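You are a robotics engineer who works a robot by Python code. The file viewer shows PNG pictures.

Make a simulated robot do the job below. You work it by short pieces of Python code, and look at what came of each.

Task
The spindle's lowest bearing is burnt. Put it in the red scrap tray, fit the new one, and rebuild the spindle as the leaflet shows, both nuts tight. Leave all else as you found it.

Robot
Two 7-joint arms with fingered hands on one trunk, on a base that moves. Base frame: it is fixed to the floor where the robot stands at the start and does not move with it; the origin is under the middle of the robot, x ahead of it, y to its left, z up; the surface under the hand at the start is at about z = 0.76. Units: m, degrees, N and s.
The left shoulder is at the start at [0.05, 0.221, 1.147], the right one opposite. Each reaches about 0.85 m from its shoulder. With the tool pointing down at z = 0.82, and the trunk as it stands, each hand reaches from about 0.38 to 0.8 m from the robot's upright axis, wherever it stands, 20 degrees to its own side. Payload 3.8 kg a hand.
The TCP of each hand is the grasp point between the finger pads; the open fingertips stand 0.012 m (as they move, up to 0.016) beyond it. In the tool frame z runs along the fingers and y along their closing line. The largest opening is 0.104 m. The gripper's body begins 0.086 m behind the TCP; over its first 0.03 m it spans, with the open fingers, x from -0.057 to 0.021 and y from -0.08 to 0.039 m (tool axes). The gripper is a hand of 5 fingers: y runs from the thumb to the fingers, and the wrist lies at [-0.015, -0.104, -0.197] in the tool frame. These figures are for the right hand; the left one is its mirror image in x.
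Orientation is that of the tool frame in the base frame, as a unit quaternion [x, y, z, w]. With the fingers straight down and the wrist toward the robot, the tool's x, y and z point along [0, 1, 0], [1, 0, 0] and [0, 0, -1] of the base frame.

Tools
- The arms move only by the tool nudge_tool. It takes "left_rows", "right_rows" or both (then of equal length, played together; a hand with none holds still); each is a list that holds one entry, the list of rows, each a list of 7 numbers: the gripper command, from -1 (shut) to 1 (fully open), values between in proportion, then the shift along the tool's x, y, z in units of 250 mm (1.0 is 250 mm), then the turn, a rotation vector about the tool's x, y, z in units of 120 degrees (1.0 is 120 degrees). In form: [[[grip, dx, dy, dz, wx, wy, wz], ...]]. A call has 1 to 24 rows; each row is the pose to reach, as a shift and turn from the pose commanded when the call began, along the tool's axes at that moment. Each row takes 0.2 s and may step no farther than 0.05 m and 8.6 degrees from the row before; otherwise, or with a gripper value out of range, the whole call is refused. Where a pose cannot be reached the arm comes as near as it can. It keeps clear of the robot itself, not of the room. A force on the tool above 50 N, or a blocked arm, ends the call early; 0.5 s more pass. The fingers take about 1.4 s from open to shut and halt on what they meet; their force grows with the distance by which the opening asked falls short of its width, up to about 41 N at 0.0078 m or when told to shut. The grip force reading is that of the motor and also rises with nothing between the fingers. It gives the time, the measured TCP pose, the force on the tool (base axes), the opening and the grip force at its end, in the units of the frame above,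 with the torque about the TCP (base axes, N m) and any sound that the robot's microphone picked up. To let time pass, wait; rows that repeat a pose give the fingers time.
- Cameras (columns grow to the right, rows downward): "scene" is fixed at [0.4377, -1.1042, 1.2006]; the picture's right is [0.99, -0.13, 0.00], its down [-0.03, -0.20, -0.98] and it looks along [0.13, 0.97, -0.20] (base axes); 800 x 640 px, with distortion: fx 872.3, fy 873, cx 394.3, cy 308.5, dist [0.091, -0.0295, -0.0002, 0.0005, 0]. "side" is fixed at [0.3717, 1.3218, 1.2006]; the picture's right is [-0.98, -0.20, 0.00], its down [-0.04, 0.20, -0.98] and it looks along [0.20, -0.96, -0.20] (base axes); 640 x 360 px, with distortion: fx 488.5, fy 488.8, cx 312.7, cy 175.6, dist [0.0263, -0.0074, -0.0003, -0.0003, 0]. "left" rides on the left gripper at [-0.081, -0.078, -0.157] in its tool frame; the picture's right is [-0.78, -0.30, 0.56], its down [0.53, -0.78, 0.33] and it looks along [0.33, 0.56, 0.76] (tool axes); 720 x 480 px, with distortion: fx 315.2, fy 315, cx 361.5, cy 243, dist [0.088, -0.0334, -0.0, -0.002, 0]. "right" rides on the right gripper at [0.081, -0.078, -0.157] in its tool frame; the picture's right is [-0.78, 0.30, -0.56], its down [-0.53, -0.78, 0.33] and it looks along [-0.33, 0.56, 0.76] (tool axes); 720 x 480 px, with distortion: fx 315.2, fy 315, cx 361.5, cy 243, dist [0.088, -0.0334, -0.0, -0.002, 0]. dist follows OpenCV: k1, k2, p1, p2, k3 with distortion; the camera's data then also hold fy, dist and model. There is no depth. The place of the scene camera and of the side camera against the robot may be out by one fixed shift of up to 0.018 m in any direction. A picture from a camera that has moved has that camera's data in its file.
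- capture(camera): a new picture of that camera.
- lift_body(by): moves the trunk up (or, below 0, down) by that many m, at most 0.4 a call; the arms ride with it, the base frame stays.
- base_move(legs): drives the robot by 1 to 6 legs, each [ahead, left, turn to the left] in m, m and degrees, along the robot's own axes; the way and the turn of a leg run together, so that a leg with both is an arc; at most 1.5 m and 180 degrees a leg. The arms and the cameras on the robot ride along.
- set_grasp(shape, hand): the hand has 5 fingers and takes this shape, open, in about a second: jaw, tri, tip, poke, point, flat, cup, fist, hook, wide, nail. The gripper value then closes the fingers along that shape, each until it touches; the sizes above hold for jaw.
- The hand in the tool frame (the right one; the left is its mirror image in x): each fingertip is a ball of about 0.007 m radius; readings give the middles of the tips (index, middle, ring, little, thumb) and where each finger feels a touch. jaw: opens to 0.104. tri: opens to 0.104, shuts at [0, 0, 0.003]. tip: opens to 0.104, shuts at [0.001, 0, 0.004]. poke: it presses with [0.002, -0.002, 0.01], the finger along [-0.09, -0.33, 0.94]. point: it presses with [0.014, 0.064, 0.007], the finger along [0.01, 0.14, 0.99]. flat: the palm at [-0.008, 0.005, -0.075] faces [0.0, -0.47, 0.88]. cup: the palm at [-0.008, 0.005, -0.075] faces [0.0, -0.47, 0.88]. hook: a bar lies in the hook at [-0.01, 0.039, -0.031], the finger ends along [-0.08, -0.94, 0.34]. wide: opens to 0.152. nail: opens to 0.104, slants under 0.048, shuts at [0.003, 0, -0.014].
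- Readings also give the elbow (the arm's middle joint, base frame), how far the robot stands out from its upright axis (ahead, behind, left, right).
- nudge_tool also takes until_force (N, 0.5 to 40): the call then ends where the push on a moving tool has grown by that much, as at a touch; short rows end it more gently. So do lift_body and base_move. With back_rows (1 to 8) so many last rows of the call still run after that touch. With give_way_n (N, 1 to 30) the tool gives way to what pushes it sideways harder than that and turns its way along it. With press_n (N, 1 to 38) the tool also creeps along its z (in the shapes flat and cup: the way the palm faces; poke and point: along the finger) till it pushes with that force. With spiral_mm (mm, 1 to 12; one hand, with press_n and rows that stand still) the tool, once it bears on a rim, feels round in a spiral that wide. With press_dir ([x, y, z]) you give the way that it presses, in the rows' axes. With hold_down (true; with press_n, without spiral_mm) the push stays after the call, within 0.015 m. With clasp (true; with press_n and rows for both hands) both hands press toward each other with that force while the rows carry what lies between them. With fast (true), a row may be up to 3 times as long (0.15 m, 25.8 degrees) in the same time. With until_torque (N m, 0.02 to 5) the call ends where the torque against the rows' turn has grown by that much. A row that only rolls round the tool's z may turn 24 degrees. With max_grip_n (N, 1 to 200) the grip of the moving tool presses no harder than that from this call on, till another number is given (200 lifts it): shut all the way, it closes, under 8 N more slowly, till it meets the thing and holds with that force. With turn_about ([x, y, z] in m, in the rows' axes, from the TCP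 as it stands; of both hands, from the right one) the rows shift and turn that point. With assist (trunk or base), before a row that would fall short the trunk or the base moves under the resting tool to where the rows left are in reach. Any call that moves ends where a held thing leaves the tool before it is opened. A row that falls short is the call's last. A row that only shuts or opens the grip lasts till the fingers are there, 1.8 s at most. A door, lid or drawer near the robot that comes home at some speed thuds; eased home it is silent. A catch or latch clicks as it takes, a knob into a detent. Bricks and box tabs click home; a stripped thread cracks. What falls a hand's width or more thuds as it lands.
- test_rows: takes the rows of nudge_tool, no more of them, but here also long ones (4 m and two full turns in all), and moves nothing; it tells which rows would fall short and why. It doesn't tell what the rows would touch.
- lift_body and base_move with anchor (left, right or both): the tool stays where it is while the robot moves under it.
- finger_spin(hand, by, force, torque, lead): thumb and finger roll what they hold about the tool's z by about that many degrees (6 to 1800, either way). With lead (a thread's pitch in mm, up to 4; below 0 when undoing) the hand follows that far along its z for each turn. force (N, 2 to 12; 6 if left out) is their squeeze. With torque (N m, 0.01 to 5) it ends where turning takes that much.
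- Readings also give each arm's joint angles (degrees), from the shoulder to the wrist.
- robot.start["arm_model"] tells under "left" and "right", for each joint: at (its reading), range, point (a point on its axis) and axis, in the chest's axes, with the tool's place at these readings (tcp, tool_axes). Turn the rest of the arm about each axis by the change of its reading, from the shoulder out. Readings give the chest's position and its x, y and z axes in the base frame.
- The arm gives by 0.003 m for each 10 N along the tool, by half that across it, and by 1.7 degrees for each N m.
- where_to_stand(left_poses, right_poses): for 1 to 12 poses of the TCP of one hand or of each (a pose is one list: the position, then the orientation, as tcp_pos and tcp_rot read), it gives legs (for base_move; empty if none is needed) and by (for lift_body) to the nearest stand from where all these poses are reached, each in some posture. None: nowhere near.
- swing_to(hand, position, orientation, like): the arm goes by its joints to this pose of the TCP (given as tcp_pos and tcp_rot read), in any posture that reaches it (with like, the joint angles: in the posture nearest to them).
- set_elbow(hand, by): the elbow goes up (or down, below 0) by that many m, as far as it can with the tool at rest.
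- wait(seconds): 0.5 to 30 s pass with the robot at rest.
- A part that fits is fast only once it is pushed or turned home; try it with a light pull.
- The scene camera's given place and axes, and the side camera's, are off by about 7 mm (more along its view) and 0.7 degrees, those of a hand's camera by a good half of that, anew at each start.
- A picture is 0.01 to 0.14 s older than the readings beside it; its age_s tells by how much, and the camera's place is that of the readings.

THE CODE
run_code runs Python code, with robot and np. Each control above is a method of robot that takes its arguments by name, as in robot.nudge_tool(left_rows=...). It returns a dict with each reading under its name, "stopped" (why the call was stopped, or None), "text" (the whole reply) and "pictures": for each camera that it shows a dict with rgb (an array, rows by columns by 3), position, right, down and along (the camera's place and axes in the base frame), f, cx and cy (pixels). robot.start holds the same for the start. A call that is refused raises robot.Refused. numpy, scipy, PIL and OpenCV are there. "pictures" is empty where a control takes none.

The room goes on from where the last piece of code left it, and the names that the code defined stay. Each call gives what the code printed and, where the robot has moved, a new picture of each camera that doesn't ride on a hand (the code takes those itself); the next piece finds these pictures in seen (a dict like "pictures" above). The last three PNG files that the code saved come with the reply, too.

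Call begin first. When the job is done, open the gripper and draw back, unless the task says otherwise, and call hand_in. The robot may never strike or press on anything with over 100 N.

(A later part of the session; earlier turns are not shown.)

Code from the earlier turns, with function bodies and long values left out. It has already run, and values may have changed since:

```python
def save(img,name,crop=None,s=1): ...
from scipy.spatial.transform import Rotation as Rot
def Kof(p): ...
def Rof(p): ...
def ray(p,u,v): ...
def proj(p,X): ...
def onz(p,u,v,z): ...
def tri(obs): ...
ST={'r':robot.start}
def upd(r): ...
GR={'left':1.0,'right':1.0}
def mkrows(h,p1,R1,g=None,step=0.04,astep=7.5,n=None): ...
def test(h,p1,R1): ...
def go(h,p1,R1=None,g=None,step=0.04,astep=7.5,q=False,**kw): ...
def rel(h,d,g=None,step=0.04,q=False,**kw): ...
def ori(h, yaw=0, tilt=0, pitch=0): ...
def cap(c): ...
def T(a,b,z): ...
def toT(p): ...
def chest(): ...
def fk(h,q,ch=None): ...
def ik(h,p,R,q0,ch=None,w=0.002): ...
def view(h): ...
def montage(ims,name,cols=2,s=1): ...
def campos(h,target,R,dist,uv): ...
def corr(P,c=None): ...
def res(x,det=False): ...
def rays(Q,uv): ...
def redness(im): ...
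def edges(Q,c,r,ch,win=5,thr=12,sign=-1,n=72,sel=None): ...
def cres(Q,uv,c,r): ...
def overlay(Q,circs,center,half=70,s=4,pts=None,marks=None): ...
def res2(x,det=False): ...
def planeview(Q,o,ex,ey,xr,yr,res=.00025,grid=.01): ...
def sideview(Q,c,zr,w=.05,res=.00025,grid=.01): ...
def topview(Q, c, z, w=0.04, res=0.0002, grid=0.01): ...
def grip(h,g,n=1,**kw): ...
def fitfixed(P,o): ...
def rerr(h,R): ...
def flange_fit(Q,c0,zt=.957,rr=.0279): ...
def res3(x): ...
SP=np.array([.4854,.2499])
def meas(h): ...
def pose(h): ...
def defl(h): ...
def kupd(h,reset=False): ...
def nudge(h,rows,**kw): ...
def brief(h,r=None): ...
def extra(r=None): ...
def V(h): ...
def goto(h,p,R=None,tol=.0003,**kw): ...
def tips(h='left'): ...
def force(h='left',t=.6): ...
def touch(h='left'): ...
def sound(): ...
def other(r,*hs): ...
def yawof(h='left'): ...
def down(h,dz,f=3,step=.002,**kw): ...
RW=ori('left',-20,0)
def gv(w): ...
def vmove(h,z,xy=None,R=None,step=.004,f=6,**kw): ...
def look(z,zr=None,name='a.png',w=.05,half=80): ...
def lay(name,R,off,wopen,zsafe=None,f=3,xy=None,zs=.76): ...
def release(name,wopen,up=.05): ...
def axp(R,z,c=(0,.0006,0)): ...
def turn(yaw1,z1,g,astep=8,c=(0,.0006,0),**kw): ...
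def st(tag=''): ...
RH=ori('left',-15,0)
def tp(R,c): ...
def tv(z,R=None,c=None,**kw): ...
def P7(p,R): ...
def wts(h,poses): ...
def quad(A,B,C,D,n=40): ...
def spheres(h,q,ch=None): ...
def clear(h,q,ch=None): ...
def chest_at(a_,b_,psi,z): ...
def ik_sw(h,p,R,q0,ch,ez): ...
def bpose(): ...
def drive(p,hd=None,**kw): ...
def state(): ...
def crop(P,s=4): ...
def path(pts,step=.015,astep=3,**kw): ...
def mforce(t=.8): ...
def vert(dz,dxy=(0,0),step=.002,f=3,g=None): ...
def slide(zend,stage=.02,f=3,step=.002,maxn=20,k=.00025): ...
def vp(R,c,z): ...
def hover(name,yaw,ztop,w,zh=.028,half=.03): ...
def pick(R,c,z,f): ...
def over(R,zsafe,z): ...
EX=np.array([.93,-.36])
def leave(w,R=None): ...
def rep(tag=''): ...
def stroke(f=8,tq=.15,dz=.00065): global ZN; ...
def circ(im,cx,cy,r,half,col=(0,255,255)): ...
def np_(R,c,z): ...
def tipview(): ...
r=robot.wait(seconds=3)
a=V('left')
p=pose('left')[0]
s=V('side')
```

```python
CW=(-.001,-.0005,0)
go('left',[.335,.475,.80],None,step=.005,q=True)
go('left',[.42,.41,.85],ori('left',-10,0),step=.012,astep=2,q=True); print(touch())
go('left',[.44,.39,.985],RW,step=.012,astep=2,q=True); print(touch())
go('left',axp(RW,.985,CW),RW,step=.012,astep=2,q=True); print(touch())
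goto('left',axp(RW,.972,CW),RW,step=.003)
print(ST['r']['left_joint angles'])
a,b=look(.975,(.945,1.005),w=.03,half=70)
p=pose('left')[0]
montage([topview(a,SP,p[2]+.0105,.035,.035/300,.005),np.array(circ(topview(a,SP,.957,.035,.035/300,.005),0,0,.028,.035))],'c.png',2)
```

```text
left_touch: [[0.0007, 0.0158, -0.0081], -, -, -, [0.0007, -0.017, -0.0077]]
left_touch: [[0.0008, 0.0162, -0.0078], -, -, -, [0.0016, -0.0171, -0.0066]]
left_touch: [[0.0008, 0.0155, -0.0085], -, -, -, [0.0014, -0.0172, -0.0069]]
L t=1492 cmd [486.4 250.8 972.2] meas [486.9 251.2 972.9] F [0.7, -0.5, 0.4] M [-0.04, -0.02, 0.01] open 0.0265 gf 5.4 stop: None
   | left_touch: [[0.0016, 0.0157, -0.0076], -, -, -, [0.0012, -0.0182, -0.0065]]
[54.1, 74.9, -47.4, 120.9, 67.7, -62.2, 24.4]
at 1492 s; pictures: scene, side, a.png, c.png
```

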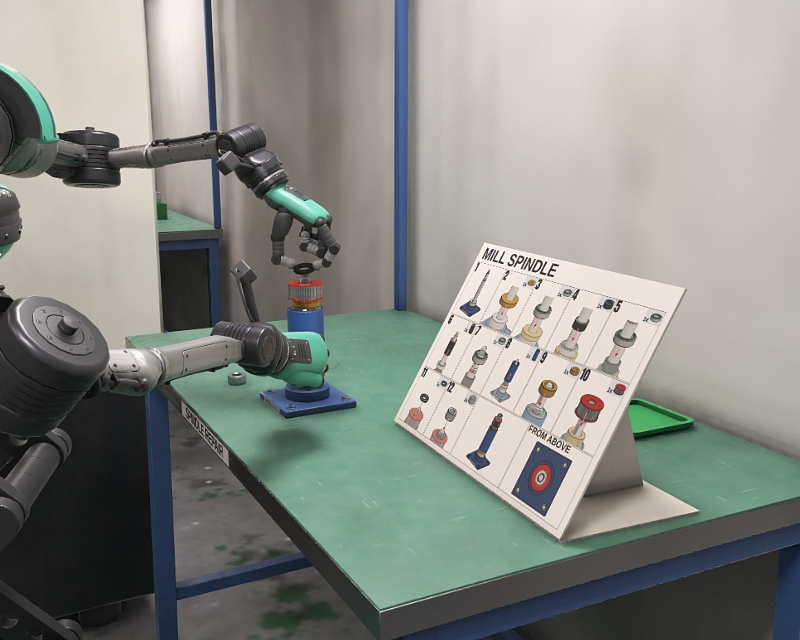

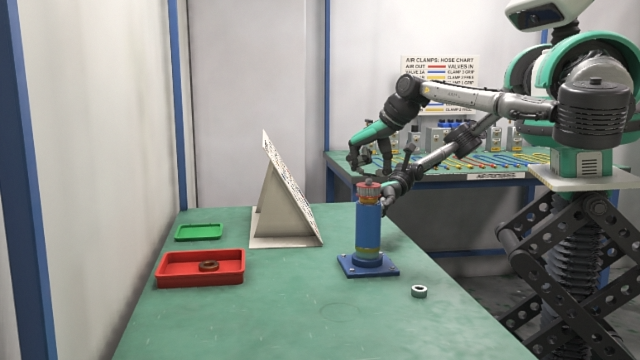

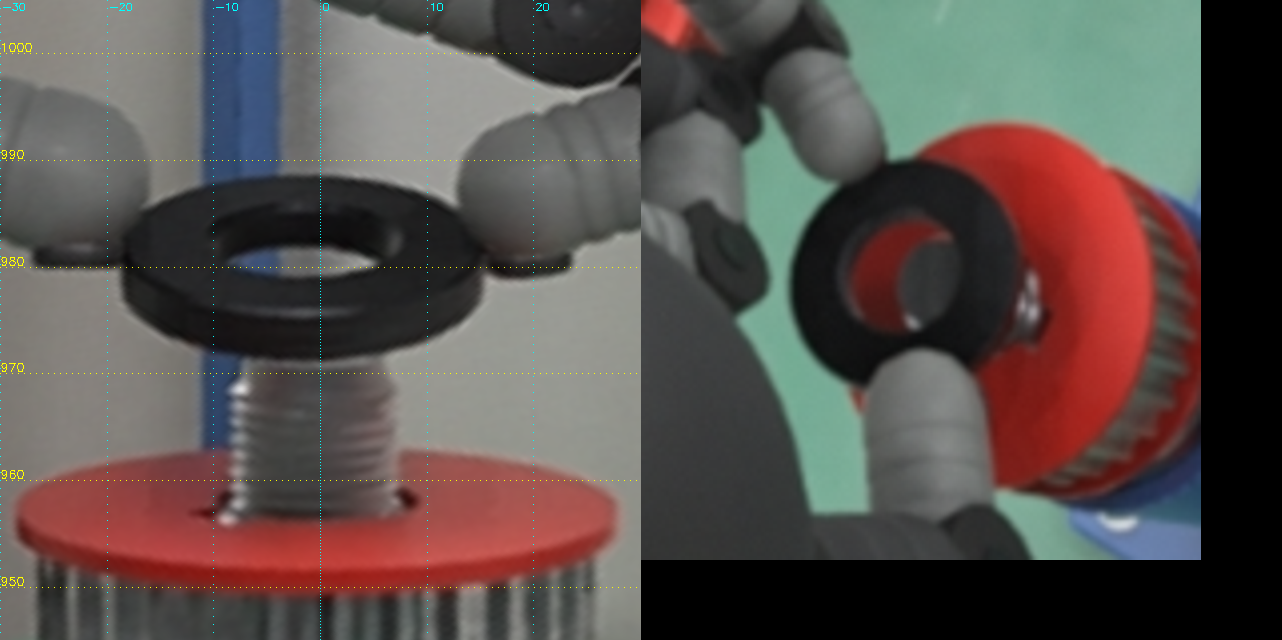

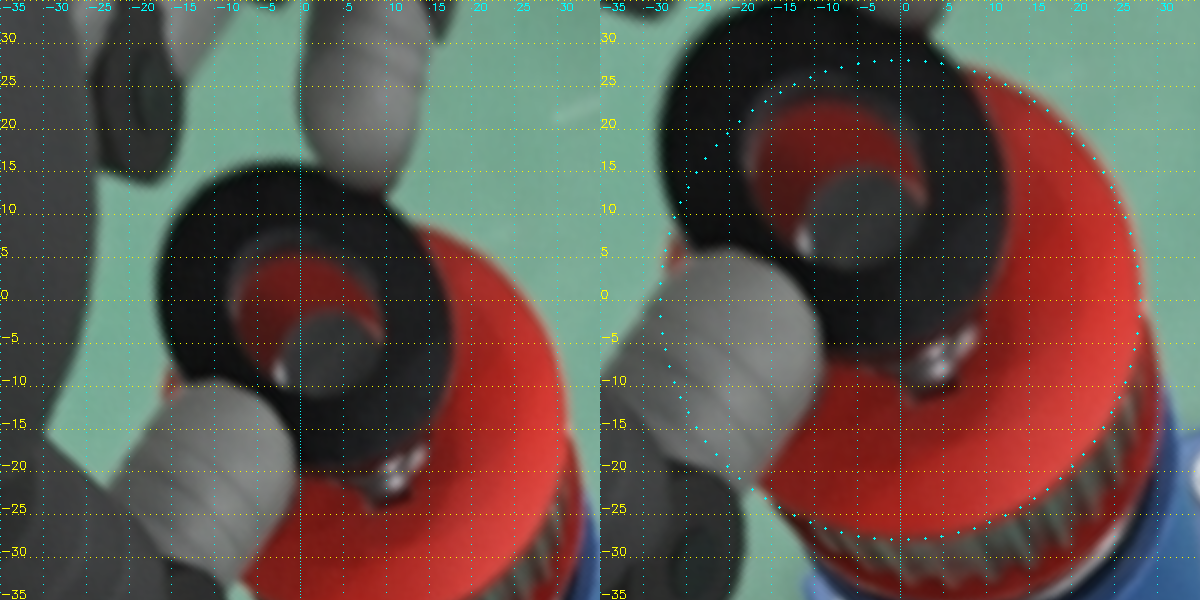

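```python
p0,R0=pose('left'); cw=np.array([-.001,-.001,-.008]); W0=p0+R0.apply(cw)+[.0013,0,0]
R1=R0*Rot.from_rotvec([0,np.radians(-16),0]); p1=W0-R1.apply(cw)
print(test('left',p1,R1))
go('left',p1,R1,step=.003,astep=2)
print(ST['r']['left_joint angles'])
a,b=look(.975,(.945,1.005),w=.03,half=70)
p=pose('left')[0]
montage([np.array(circ(topview(a,SP,.982,.035,.035/300,.005),0,0,.0166,.035)),np.array(circ(topview(a,SP,.957,.035,.035/300,.005),0,0,.028,.035))],'c.png',2)
```

```text
every row is in reach
left fingertips at the last pose, as now bent (base frame): [[0.506, 0.243, 0.985], [0.493, 0.272, 1.024], [0.496, 0.289, 1.025], [0.5, 0.302, 1.028], [0.466, 0.258, 0.987]]
L t=1494 cmd [487.  249.  972.2] meas [487.6 250.6 972.1] F [0.7, -0.7, -0.3] M [-0.01, 0.01, 0.01] open 0.0265 gf 5.0 stop: None
   | left_touch: [[0.0011, 0.016, -0.0081], -, -, -, [0.0011, -0.0177, -0.0067]]
[50.5, 76.8, -44.9, 113.1, 88.1, -54.8, 15.6]
at 1494 s; pictures: scene, side, a.png, c.png
```

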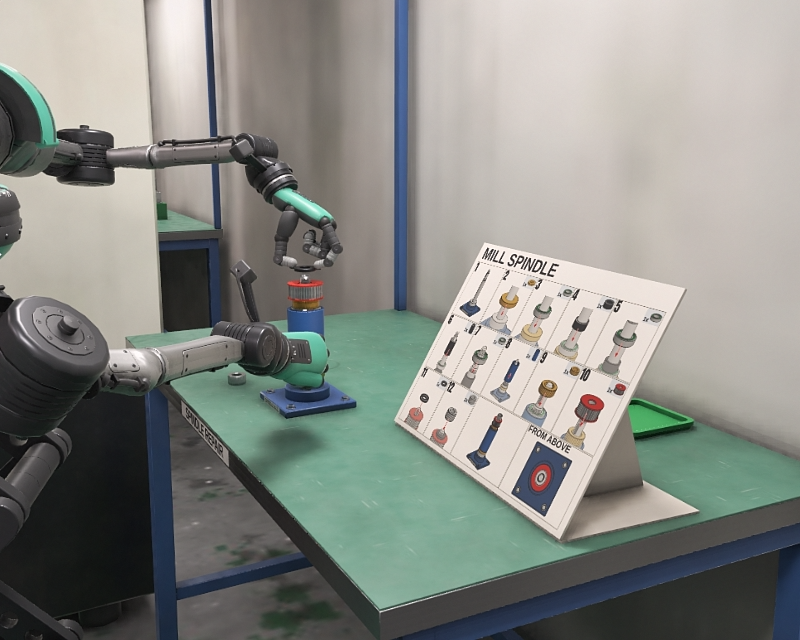

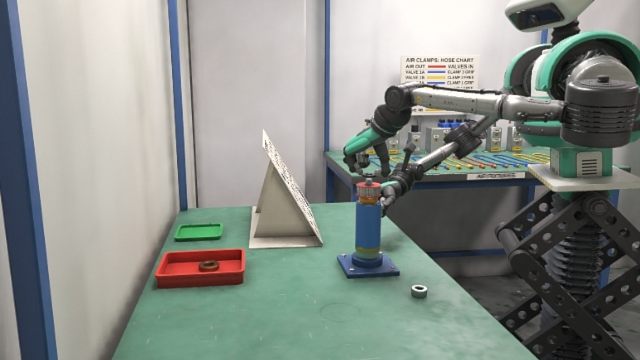

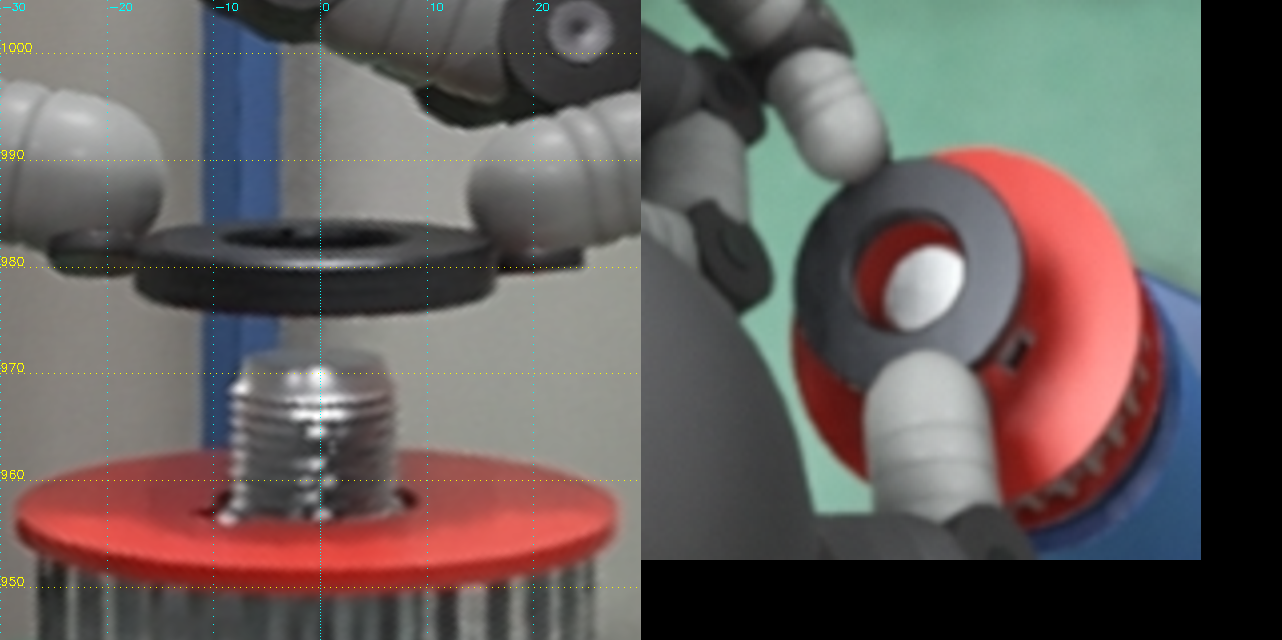

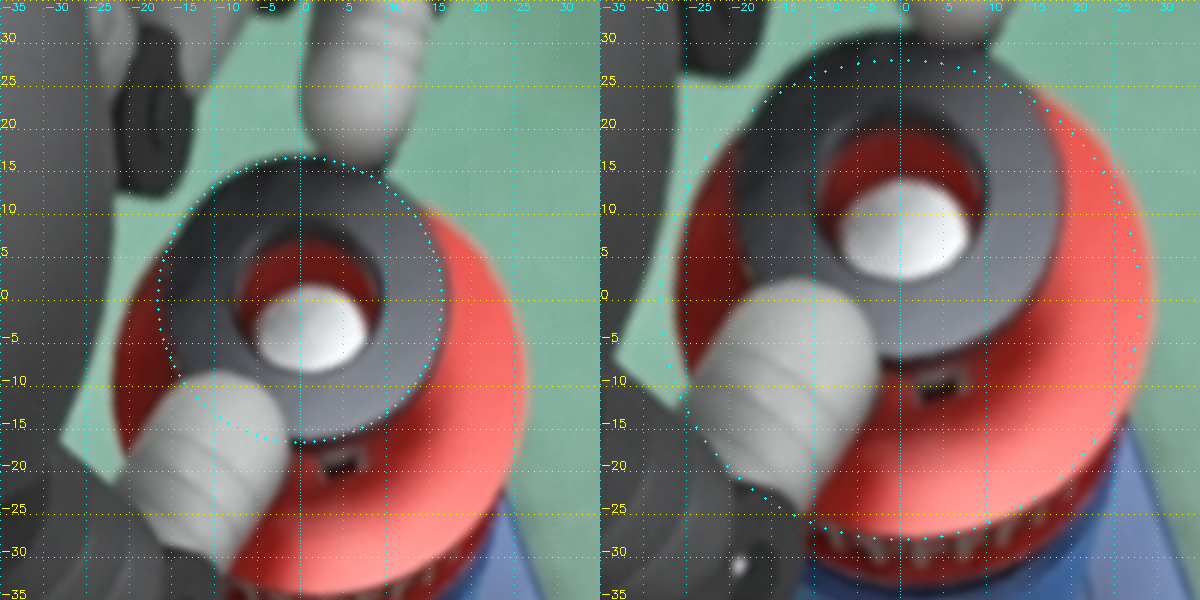

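```python
r=vert(-.012,(0,-.0002),step=.001,f=1.5); rep('a'); print(touch())
if not r['stopped']:
    r=vert(-.007,step=.001,f=1.5); rep('b'); print(touch())
a,b=look(.965,(.935,.995),w=.03,half=70)
```

```text
a yaw -20.0 p [487.6 248.5 965.7] F [-0.4, 1.0, 0.6] M [0.01, -0.01, 0.01] op 0.0265 gf None stopped in row 9 (left hand): the force on the tool changed by as much as was asked; the commanded pose now lies on the row's line, as far along as the tool got []
left_touch: [[0.0004, 0.0163, -0.0082], -, -, -, [0.0011, -0.0171, -0.0068]]
at 1497 s; pictures: scene, side, a.png
```

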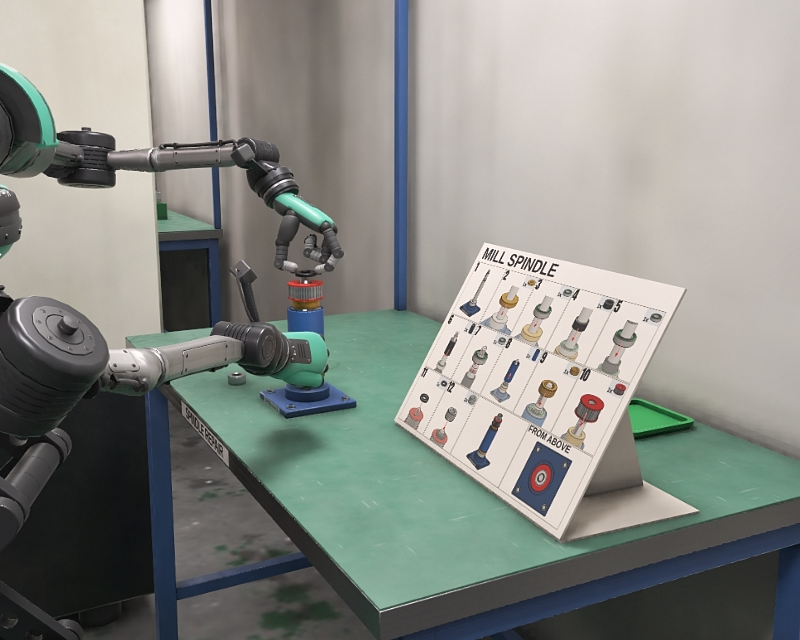

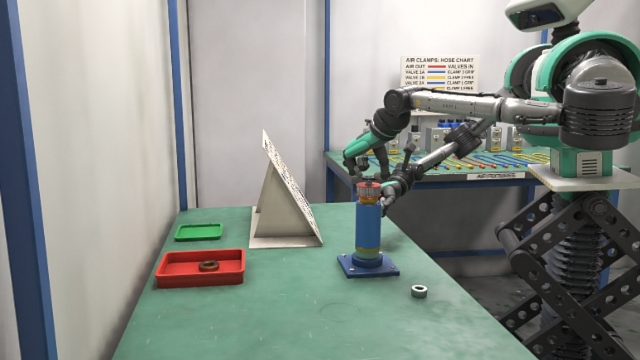

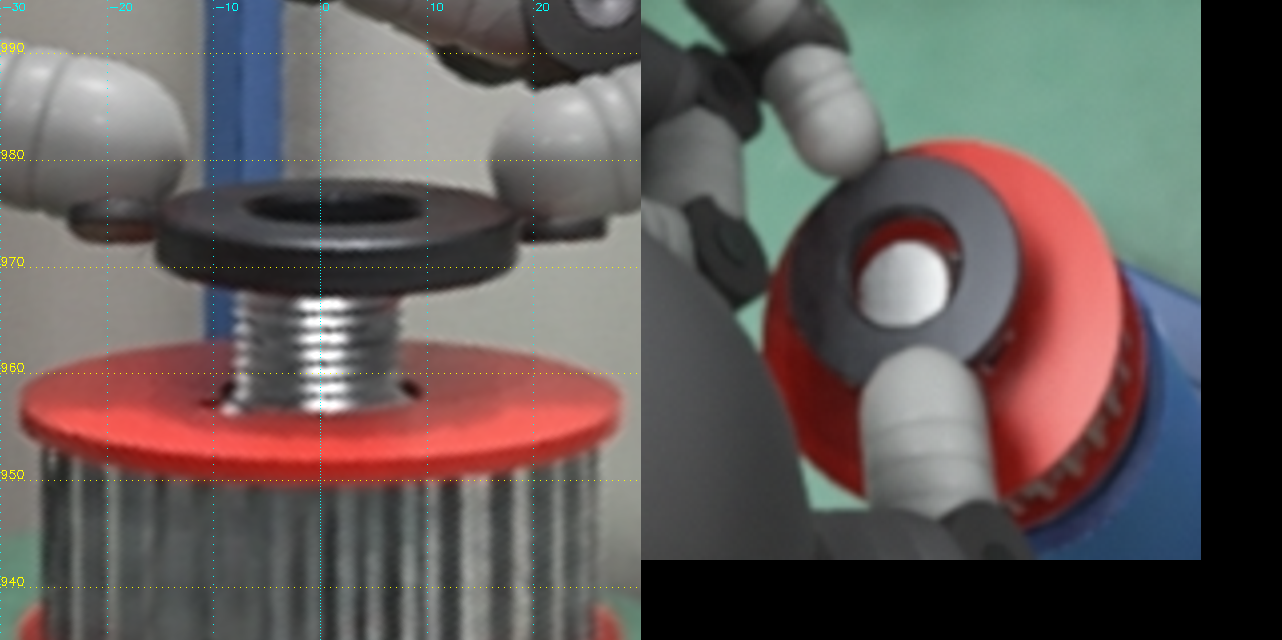

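```python
montage([np.array(circ(topview(a,SP,.9755,.035,.035/300,.005),0,0,.0166,.035)),np.array(circ(topview(a,SP,.957,.035,.035/300,.005),0,0,.028,.035))],'b.png',2)
vert(.0005,-np.array(EX)*.0016,f=None); rep('shift')
a,b=look(.965,(.935,.995),w=.03,half=70)
montage([np.array(circ(topview(a,SP,.976,.035,.035/300,.005),0,0,.0166,.035)),np.array(circ(topview(a,SP,.957,.035,.035/300,.005),0,0,.028,.035))],'c.png',2)
```

```text
shift yaw -20.0 p [486.4 249.  966.2] F [0.4, -0.7, -0.2] M [0.0, -0.01, 0.02] op 0.0264 gf None None []
at 1497 s; pictures: scene, side, b.png, a.png, c.png
```

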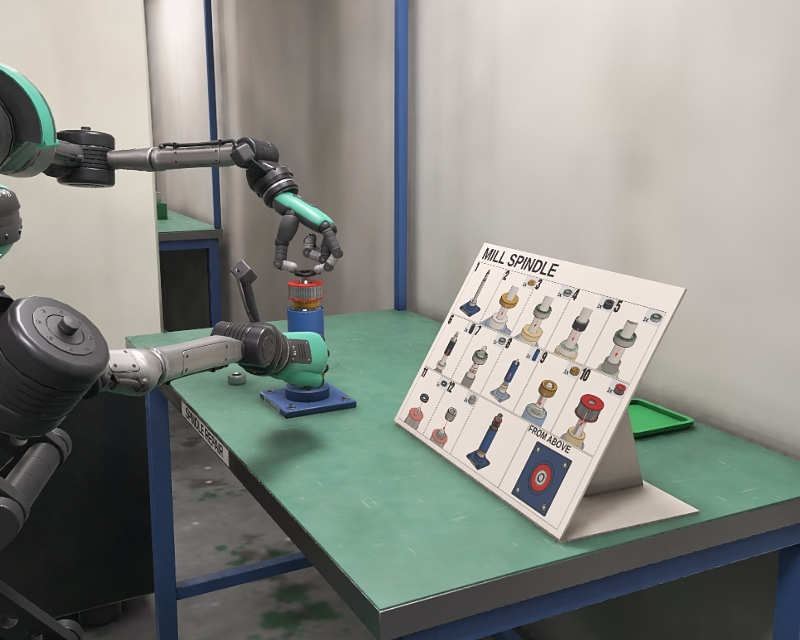

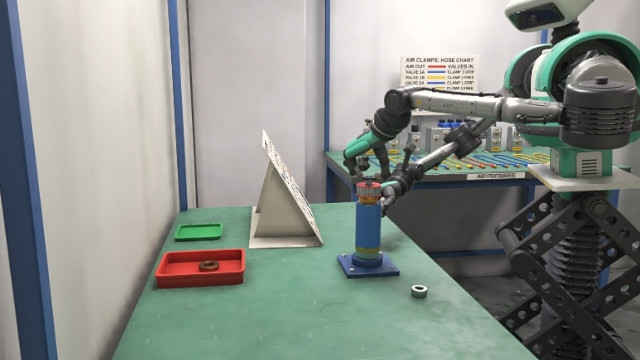

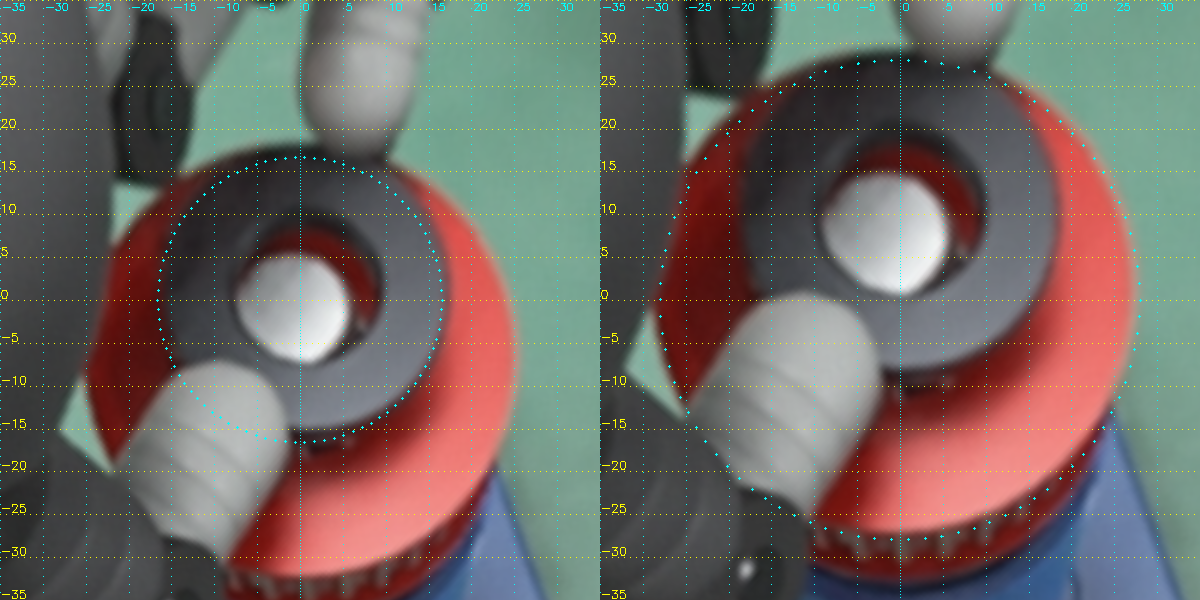

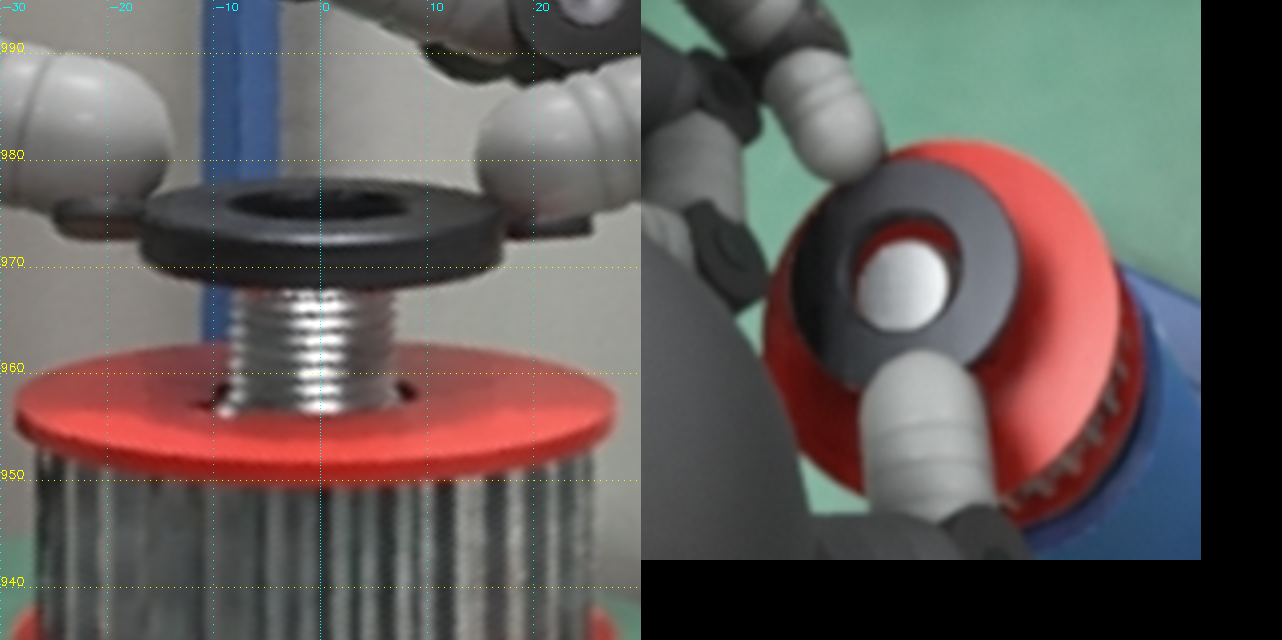

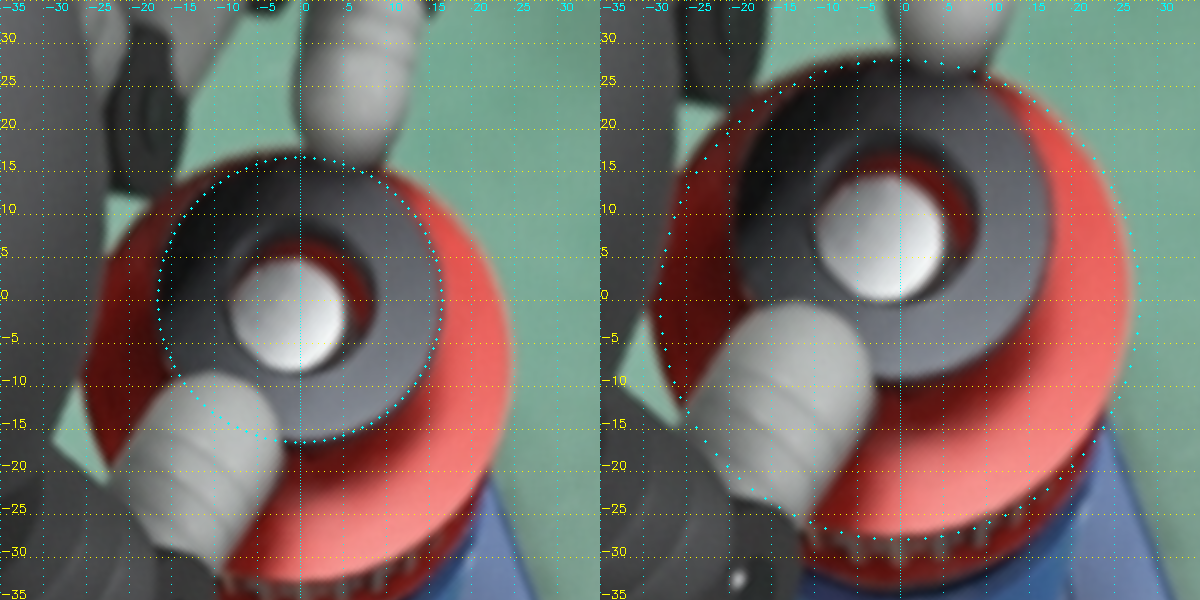

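```python
vert(0,(-.0002,.0013),f=None)
r=vert(-.005,step=.001,f=2); rep('a'); print(touch())
a,b=look(.965,(.935,.995),w=.03,half=70)
```

```text
a yaw -20.0 p [484.5 250.9 963.3] F [2.3, -0.2, -1.0] M [-0.01, 0.02, -0.01] op 0.0264 gf None stopped in row 4 (left hand): the force on the tool changed by as much as was asked; the commanded pose now lies on the row's line, as far along as the tool got []
left_touch: [[0.0008, 0.0156, -0.007], -, -, -, [0.0005, -0.0171, -0.0065]]
at 1499 s; pictures: scene, side, a.png
```

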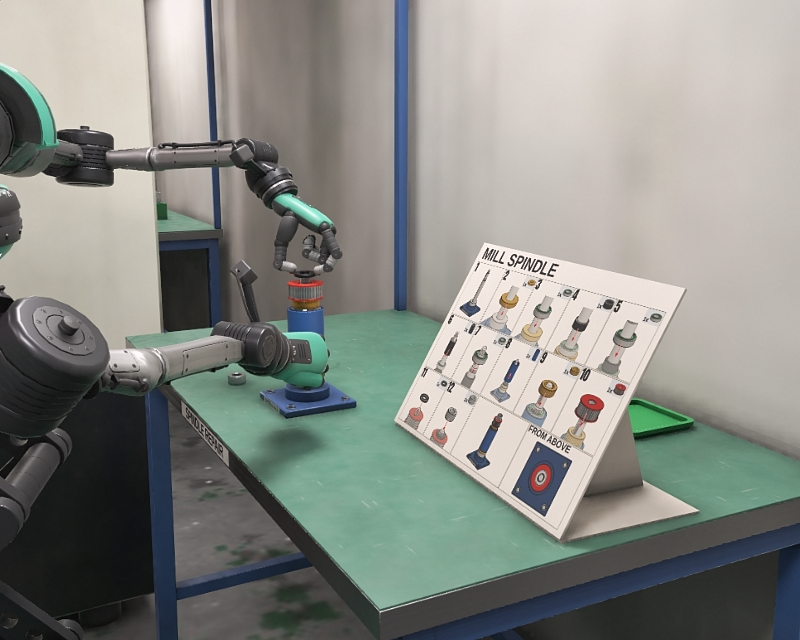

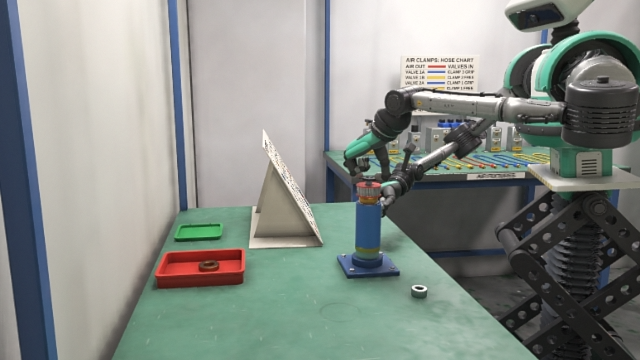

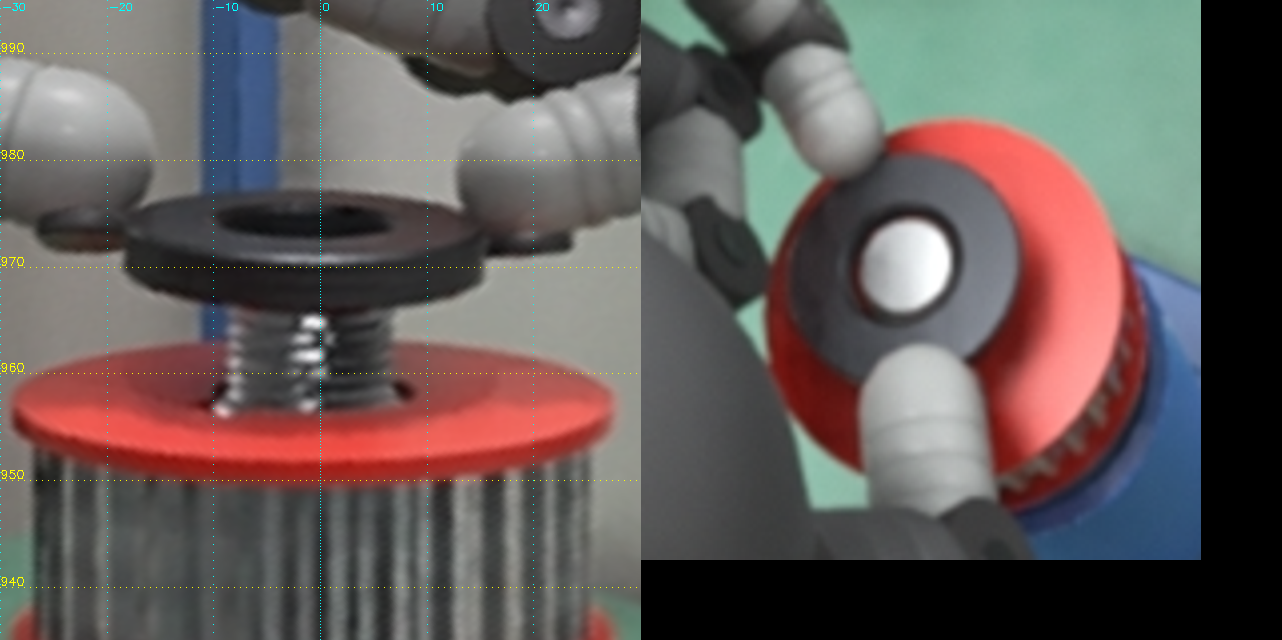

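```python
vert(0,(.0005,0),f=None)
print(slide(.9525,stage=.004,f=2.5,step=.001,maxn=8))
a,b=look(.965,(.935,.995),w=.03,half=70)
```

```text
z 963.3 F [-0.01 -0.15 -0.06] op 0.0263 left_touch: [[0.0009, 0.0156, -0.0073], -, -, -, [0.0008, -0.0174, -0.0068]]
  z 959.2 F [-0.12  0.22 -0.35] op 0.0263 left_touch: [[0.001, 0.016, -0.0071], -, -, -, [0.0015, -0.017, -0.0072]]
  z 955.5 F [-0.08  0.16 -0.26] op 0.0263 left_touch: [[0.0006, 0.0154, -0.0069], -, -, -, [0.0016, -0.0171, -0.0069]]
  z 952.3 F [-0.32 -0.26  2.  ] op 0.0264 left_touch: [[0.0012, 0.0165, -0.008], -, -, -, [0.001, -0.0174, -0.0073]]
end
at 1506 s; pictures: scene, side, a.png
```

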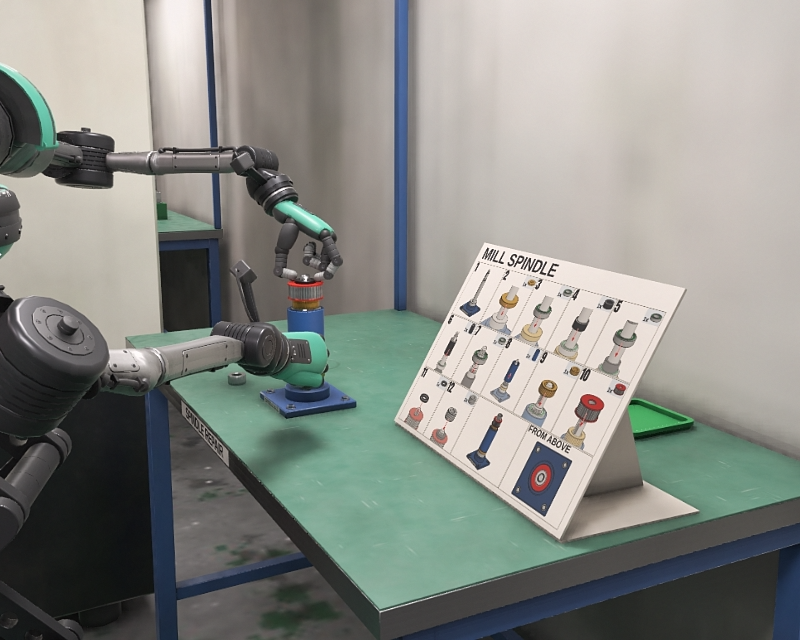

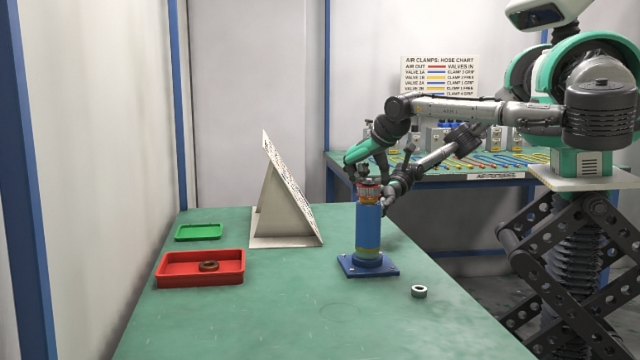

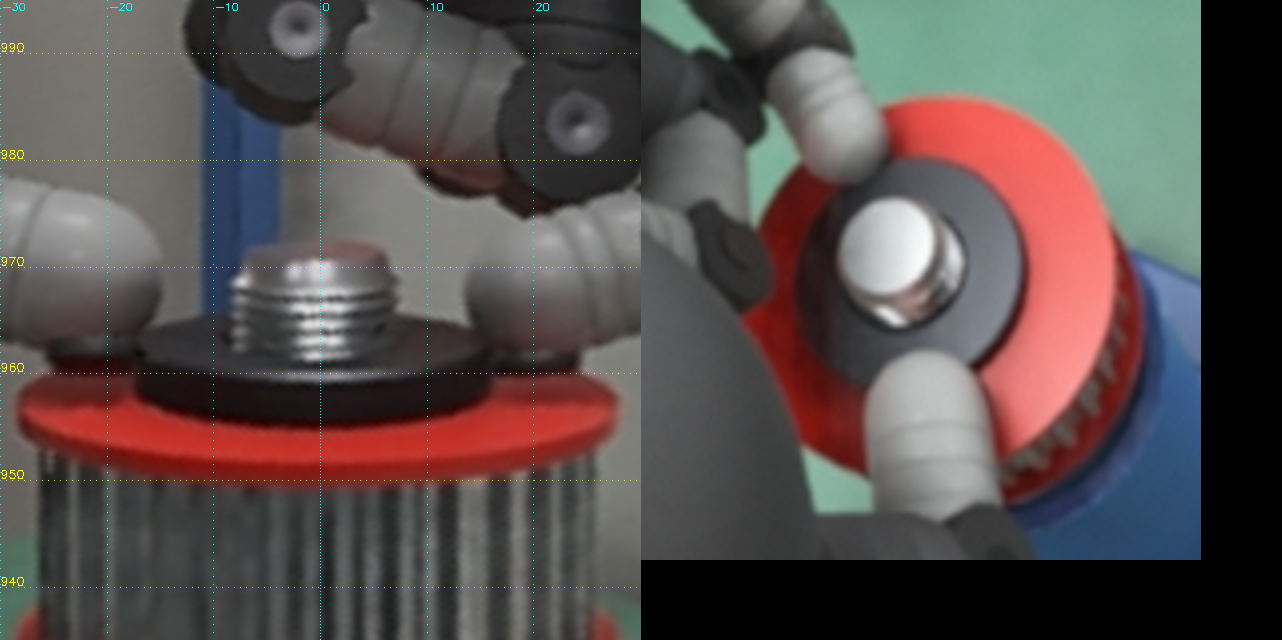

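```python
vert(.0005,f=None)
grip('left',-.15,3); rep('open'); print(touch())
r=vert(.04,step=.004,f=3); rep('up'); assert not r['stopped']
b=V('right'); save(sideview(b,SP,(.935,.995),.03,.06/640,.01),'a.png')
go('left',[.43,.34,1.02],ori('left',0,0),step=.02,astep=4,q=True)
r=robot.set_grasp(shape='tri',hand='left'); other(r,'left'); GR['left']=1
R,c=hover('nut',10,.776,.052,zh=.028,half=.03)
print(ST['r']['left_joint angles'],ST['r']['left_fingertips'],c)
```

```text
open yaw -20.0 p [485.6 250.2 952.6] F [-0.3, 0.0, -0.2] M [0.02, -0.01, -0.02] op 0.0432 gf None None []
None
up yaw -20.0 p [485.6 250.  992.5] F [-0.1, -0.3, -1.3] M [-0.04, -0.04, 0.06] op 0.0432 gf None None []
L t=1517 cmd [369.  376.  836.2] meas [368.6 376.4 836.7] F [-0.6, 0.2, 0.9] M [-0.02, 0.0, -0.03] open 0.0523 gf 0.0 stop: None
L t=1519 cmd [369.1 376.  804.3] meas [369.  376.5 805.3] F [0.5, -0.5, -0.7] M [0.04, -0.05, 0.0] open 0.0523 gf 0.1 stop: None
[42.1, 98.2, -76.8, 128.4, 21.0, -38.2, 81.4] [[-0.0088, 0.0322, 0.0035], [0.0078, 0.0334, 0.0042], [0.0254, -0.0073, -0.0555], [0.0372, -0.0078, -0.0607], [0.0001, -0.0349, 0.0029]] [0.3697 0.376 ]
at 1519 s; pictures: scene, side, a.png, c.png
```

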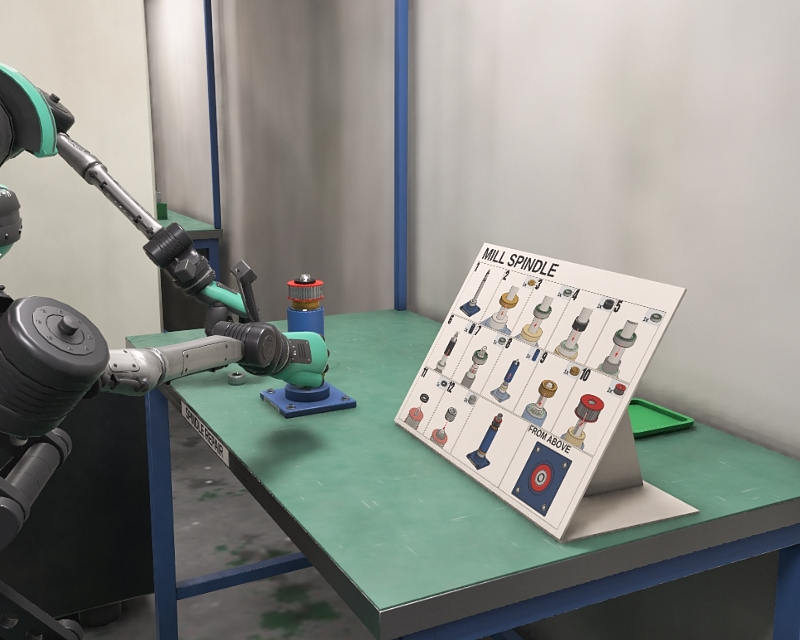

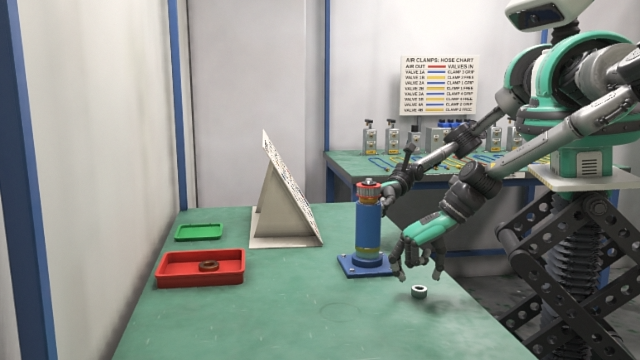

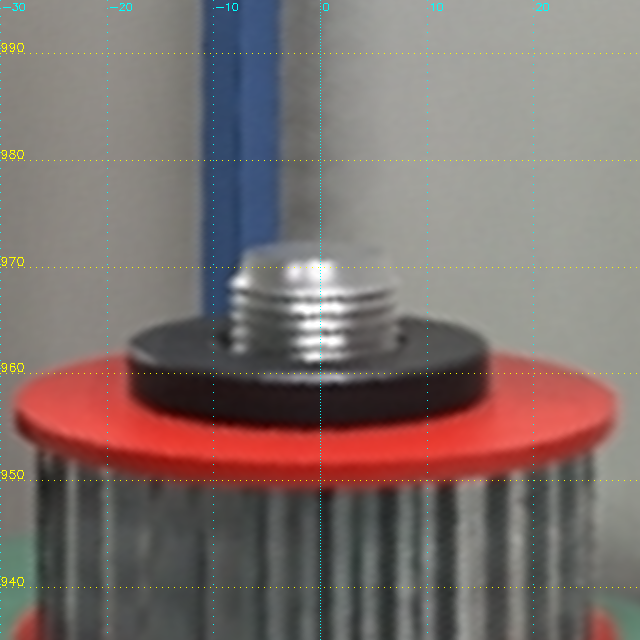

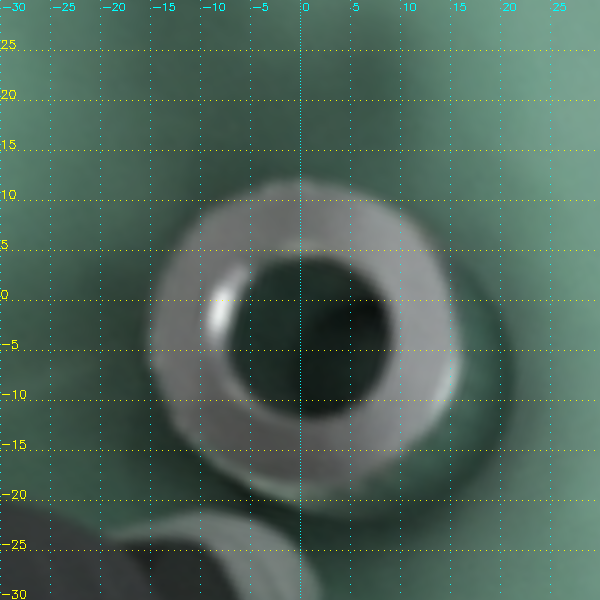

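```python
c=c+np.array([-.0033,-.0002])
pick(R,c,.774,8)
a=V('left'); p=pose('left')[0]
save(topview(a,p[:2],p[2]+.002,.03,.03/300,.005),'b.png')
assert touch() and ST['r']['left_opening']>.015
over(RH,1.02,.991)
print(ST['r']['left_joint angles'],touch())
a,b=look(.975,(.945,1.005),w=.03,half=70)
p=pose('left')[0]
montage([np.array(circ(topview(a,SP,p[2]+.002,.035,.035/300,.005),0,0,.0155,.035)),np.array(circ(topview(a,SP,.957,.035,.035/300,.005),0,0,.028,.035))],'c.png',2)
```

```text
L t=1520 cmd [365.8 375.8 792.1] meas [365.7 376.4 792.5] F [-0.7, -0.8, -0.1] M [0.01, 0.02, 0.03] open 0.0523 gf 0.0 stop: None
L t=1523 cmd [365.8 375.7 774. ] meas [365.6 375.8 774.3] F [-0.1, 0.4, 0.5] M [-0.02, 0.0, -0.01] open 0.0523 gf 0.1 stop: None
L t=1525 cmd [365.8 375.7 774. ] meas [365.5 376.  774.4] F [-0.5, 0.8, 0.1] M [0.01, -0.02, 0.0] open 0.0235 gf 5.0 stop: None
   | left_mean force: [0.11, 0.13, 0.01] | left_touch: [[-0.0056, 0.0133, 0.004], [0.0059, 0.0127, 0.005], -, -, [-0.001, -0.0146, 0.0034]] | right_mean force: [0.01, -0.16, 0.05]
L t=1527 cmd [365.7 375.7 789.1] meas [365.5 375.4 789.8] F [0.0, 0.8, -0.5] M [0.01, 0.05, -0.01] open 0.0234 gf 8.0 stop: None
   | left_touch: [[-0.0057, 0.0139, 0.0038], [0.006, 0.0122, 0.0037], -, -, [-0.0005, -0.0151, 0.0036]]
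L t=1535 cmd [484.8 250.1 991. ] meas [485.2 251.2 990.3] F [0.5, 0.2, -0.8] M [0.06, 0.02, -0.01] open 0.022 gf 8.3 stop: None
   | left_touch: [[-0.006, 0.0137, 0.0035], [0.0055, 0.0125, 0.0042], -, -, [-0.0016, -0.0152, 0.0028]]
[48.8, 71.8, -38.0, 122.4, 64.2, -69.8, 29.9] left_touch: [[-0.006, 0.0137, 0.0035], [0.0055, 0.0125, 0.0042], -, -, [-0.0016, -0.0152, 0.0028]]
at 1535 s; pictures: scene, side, b.png, a.png, c.png
```

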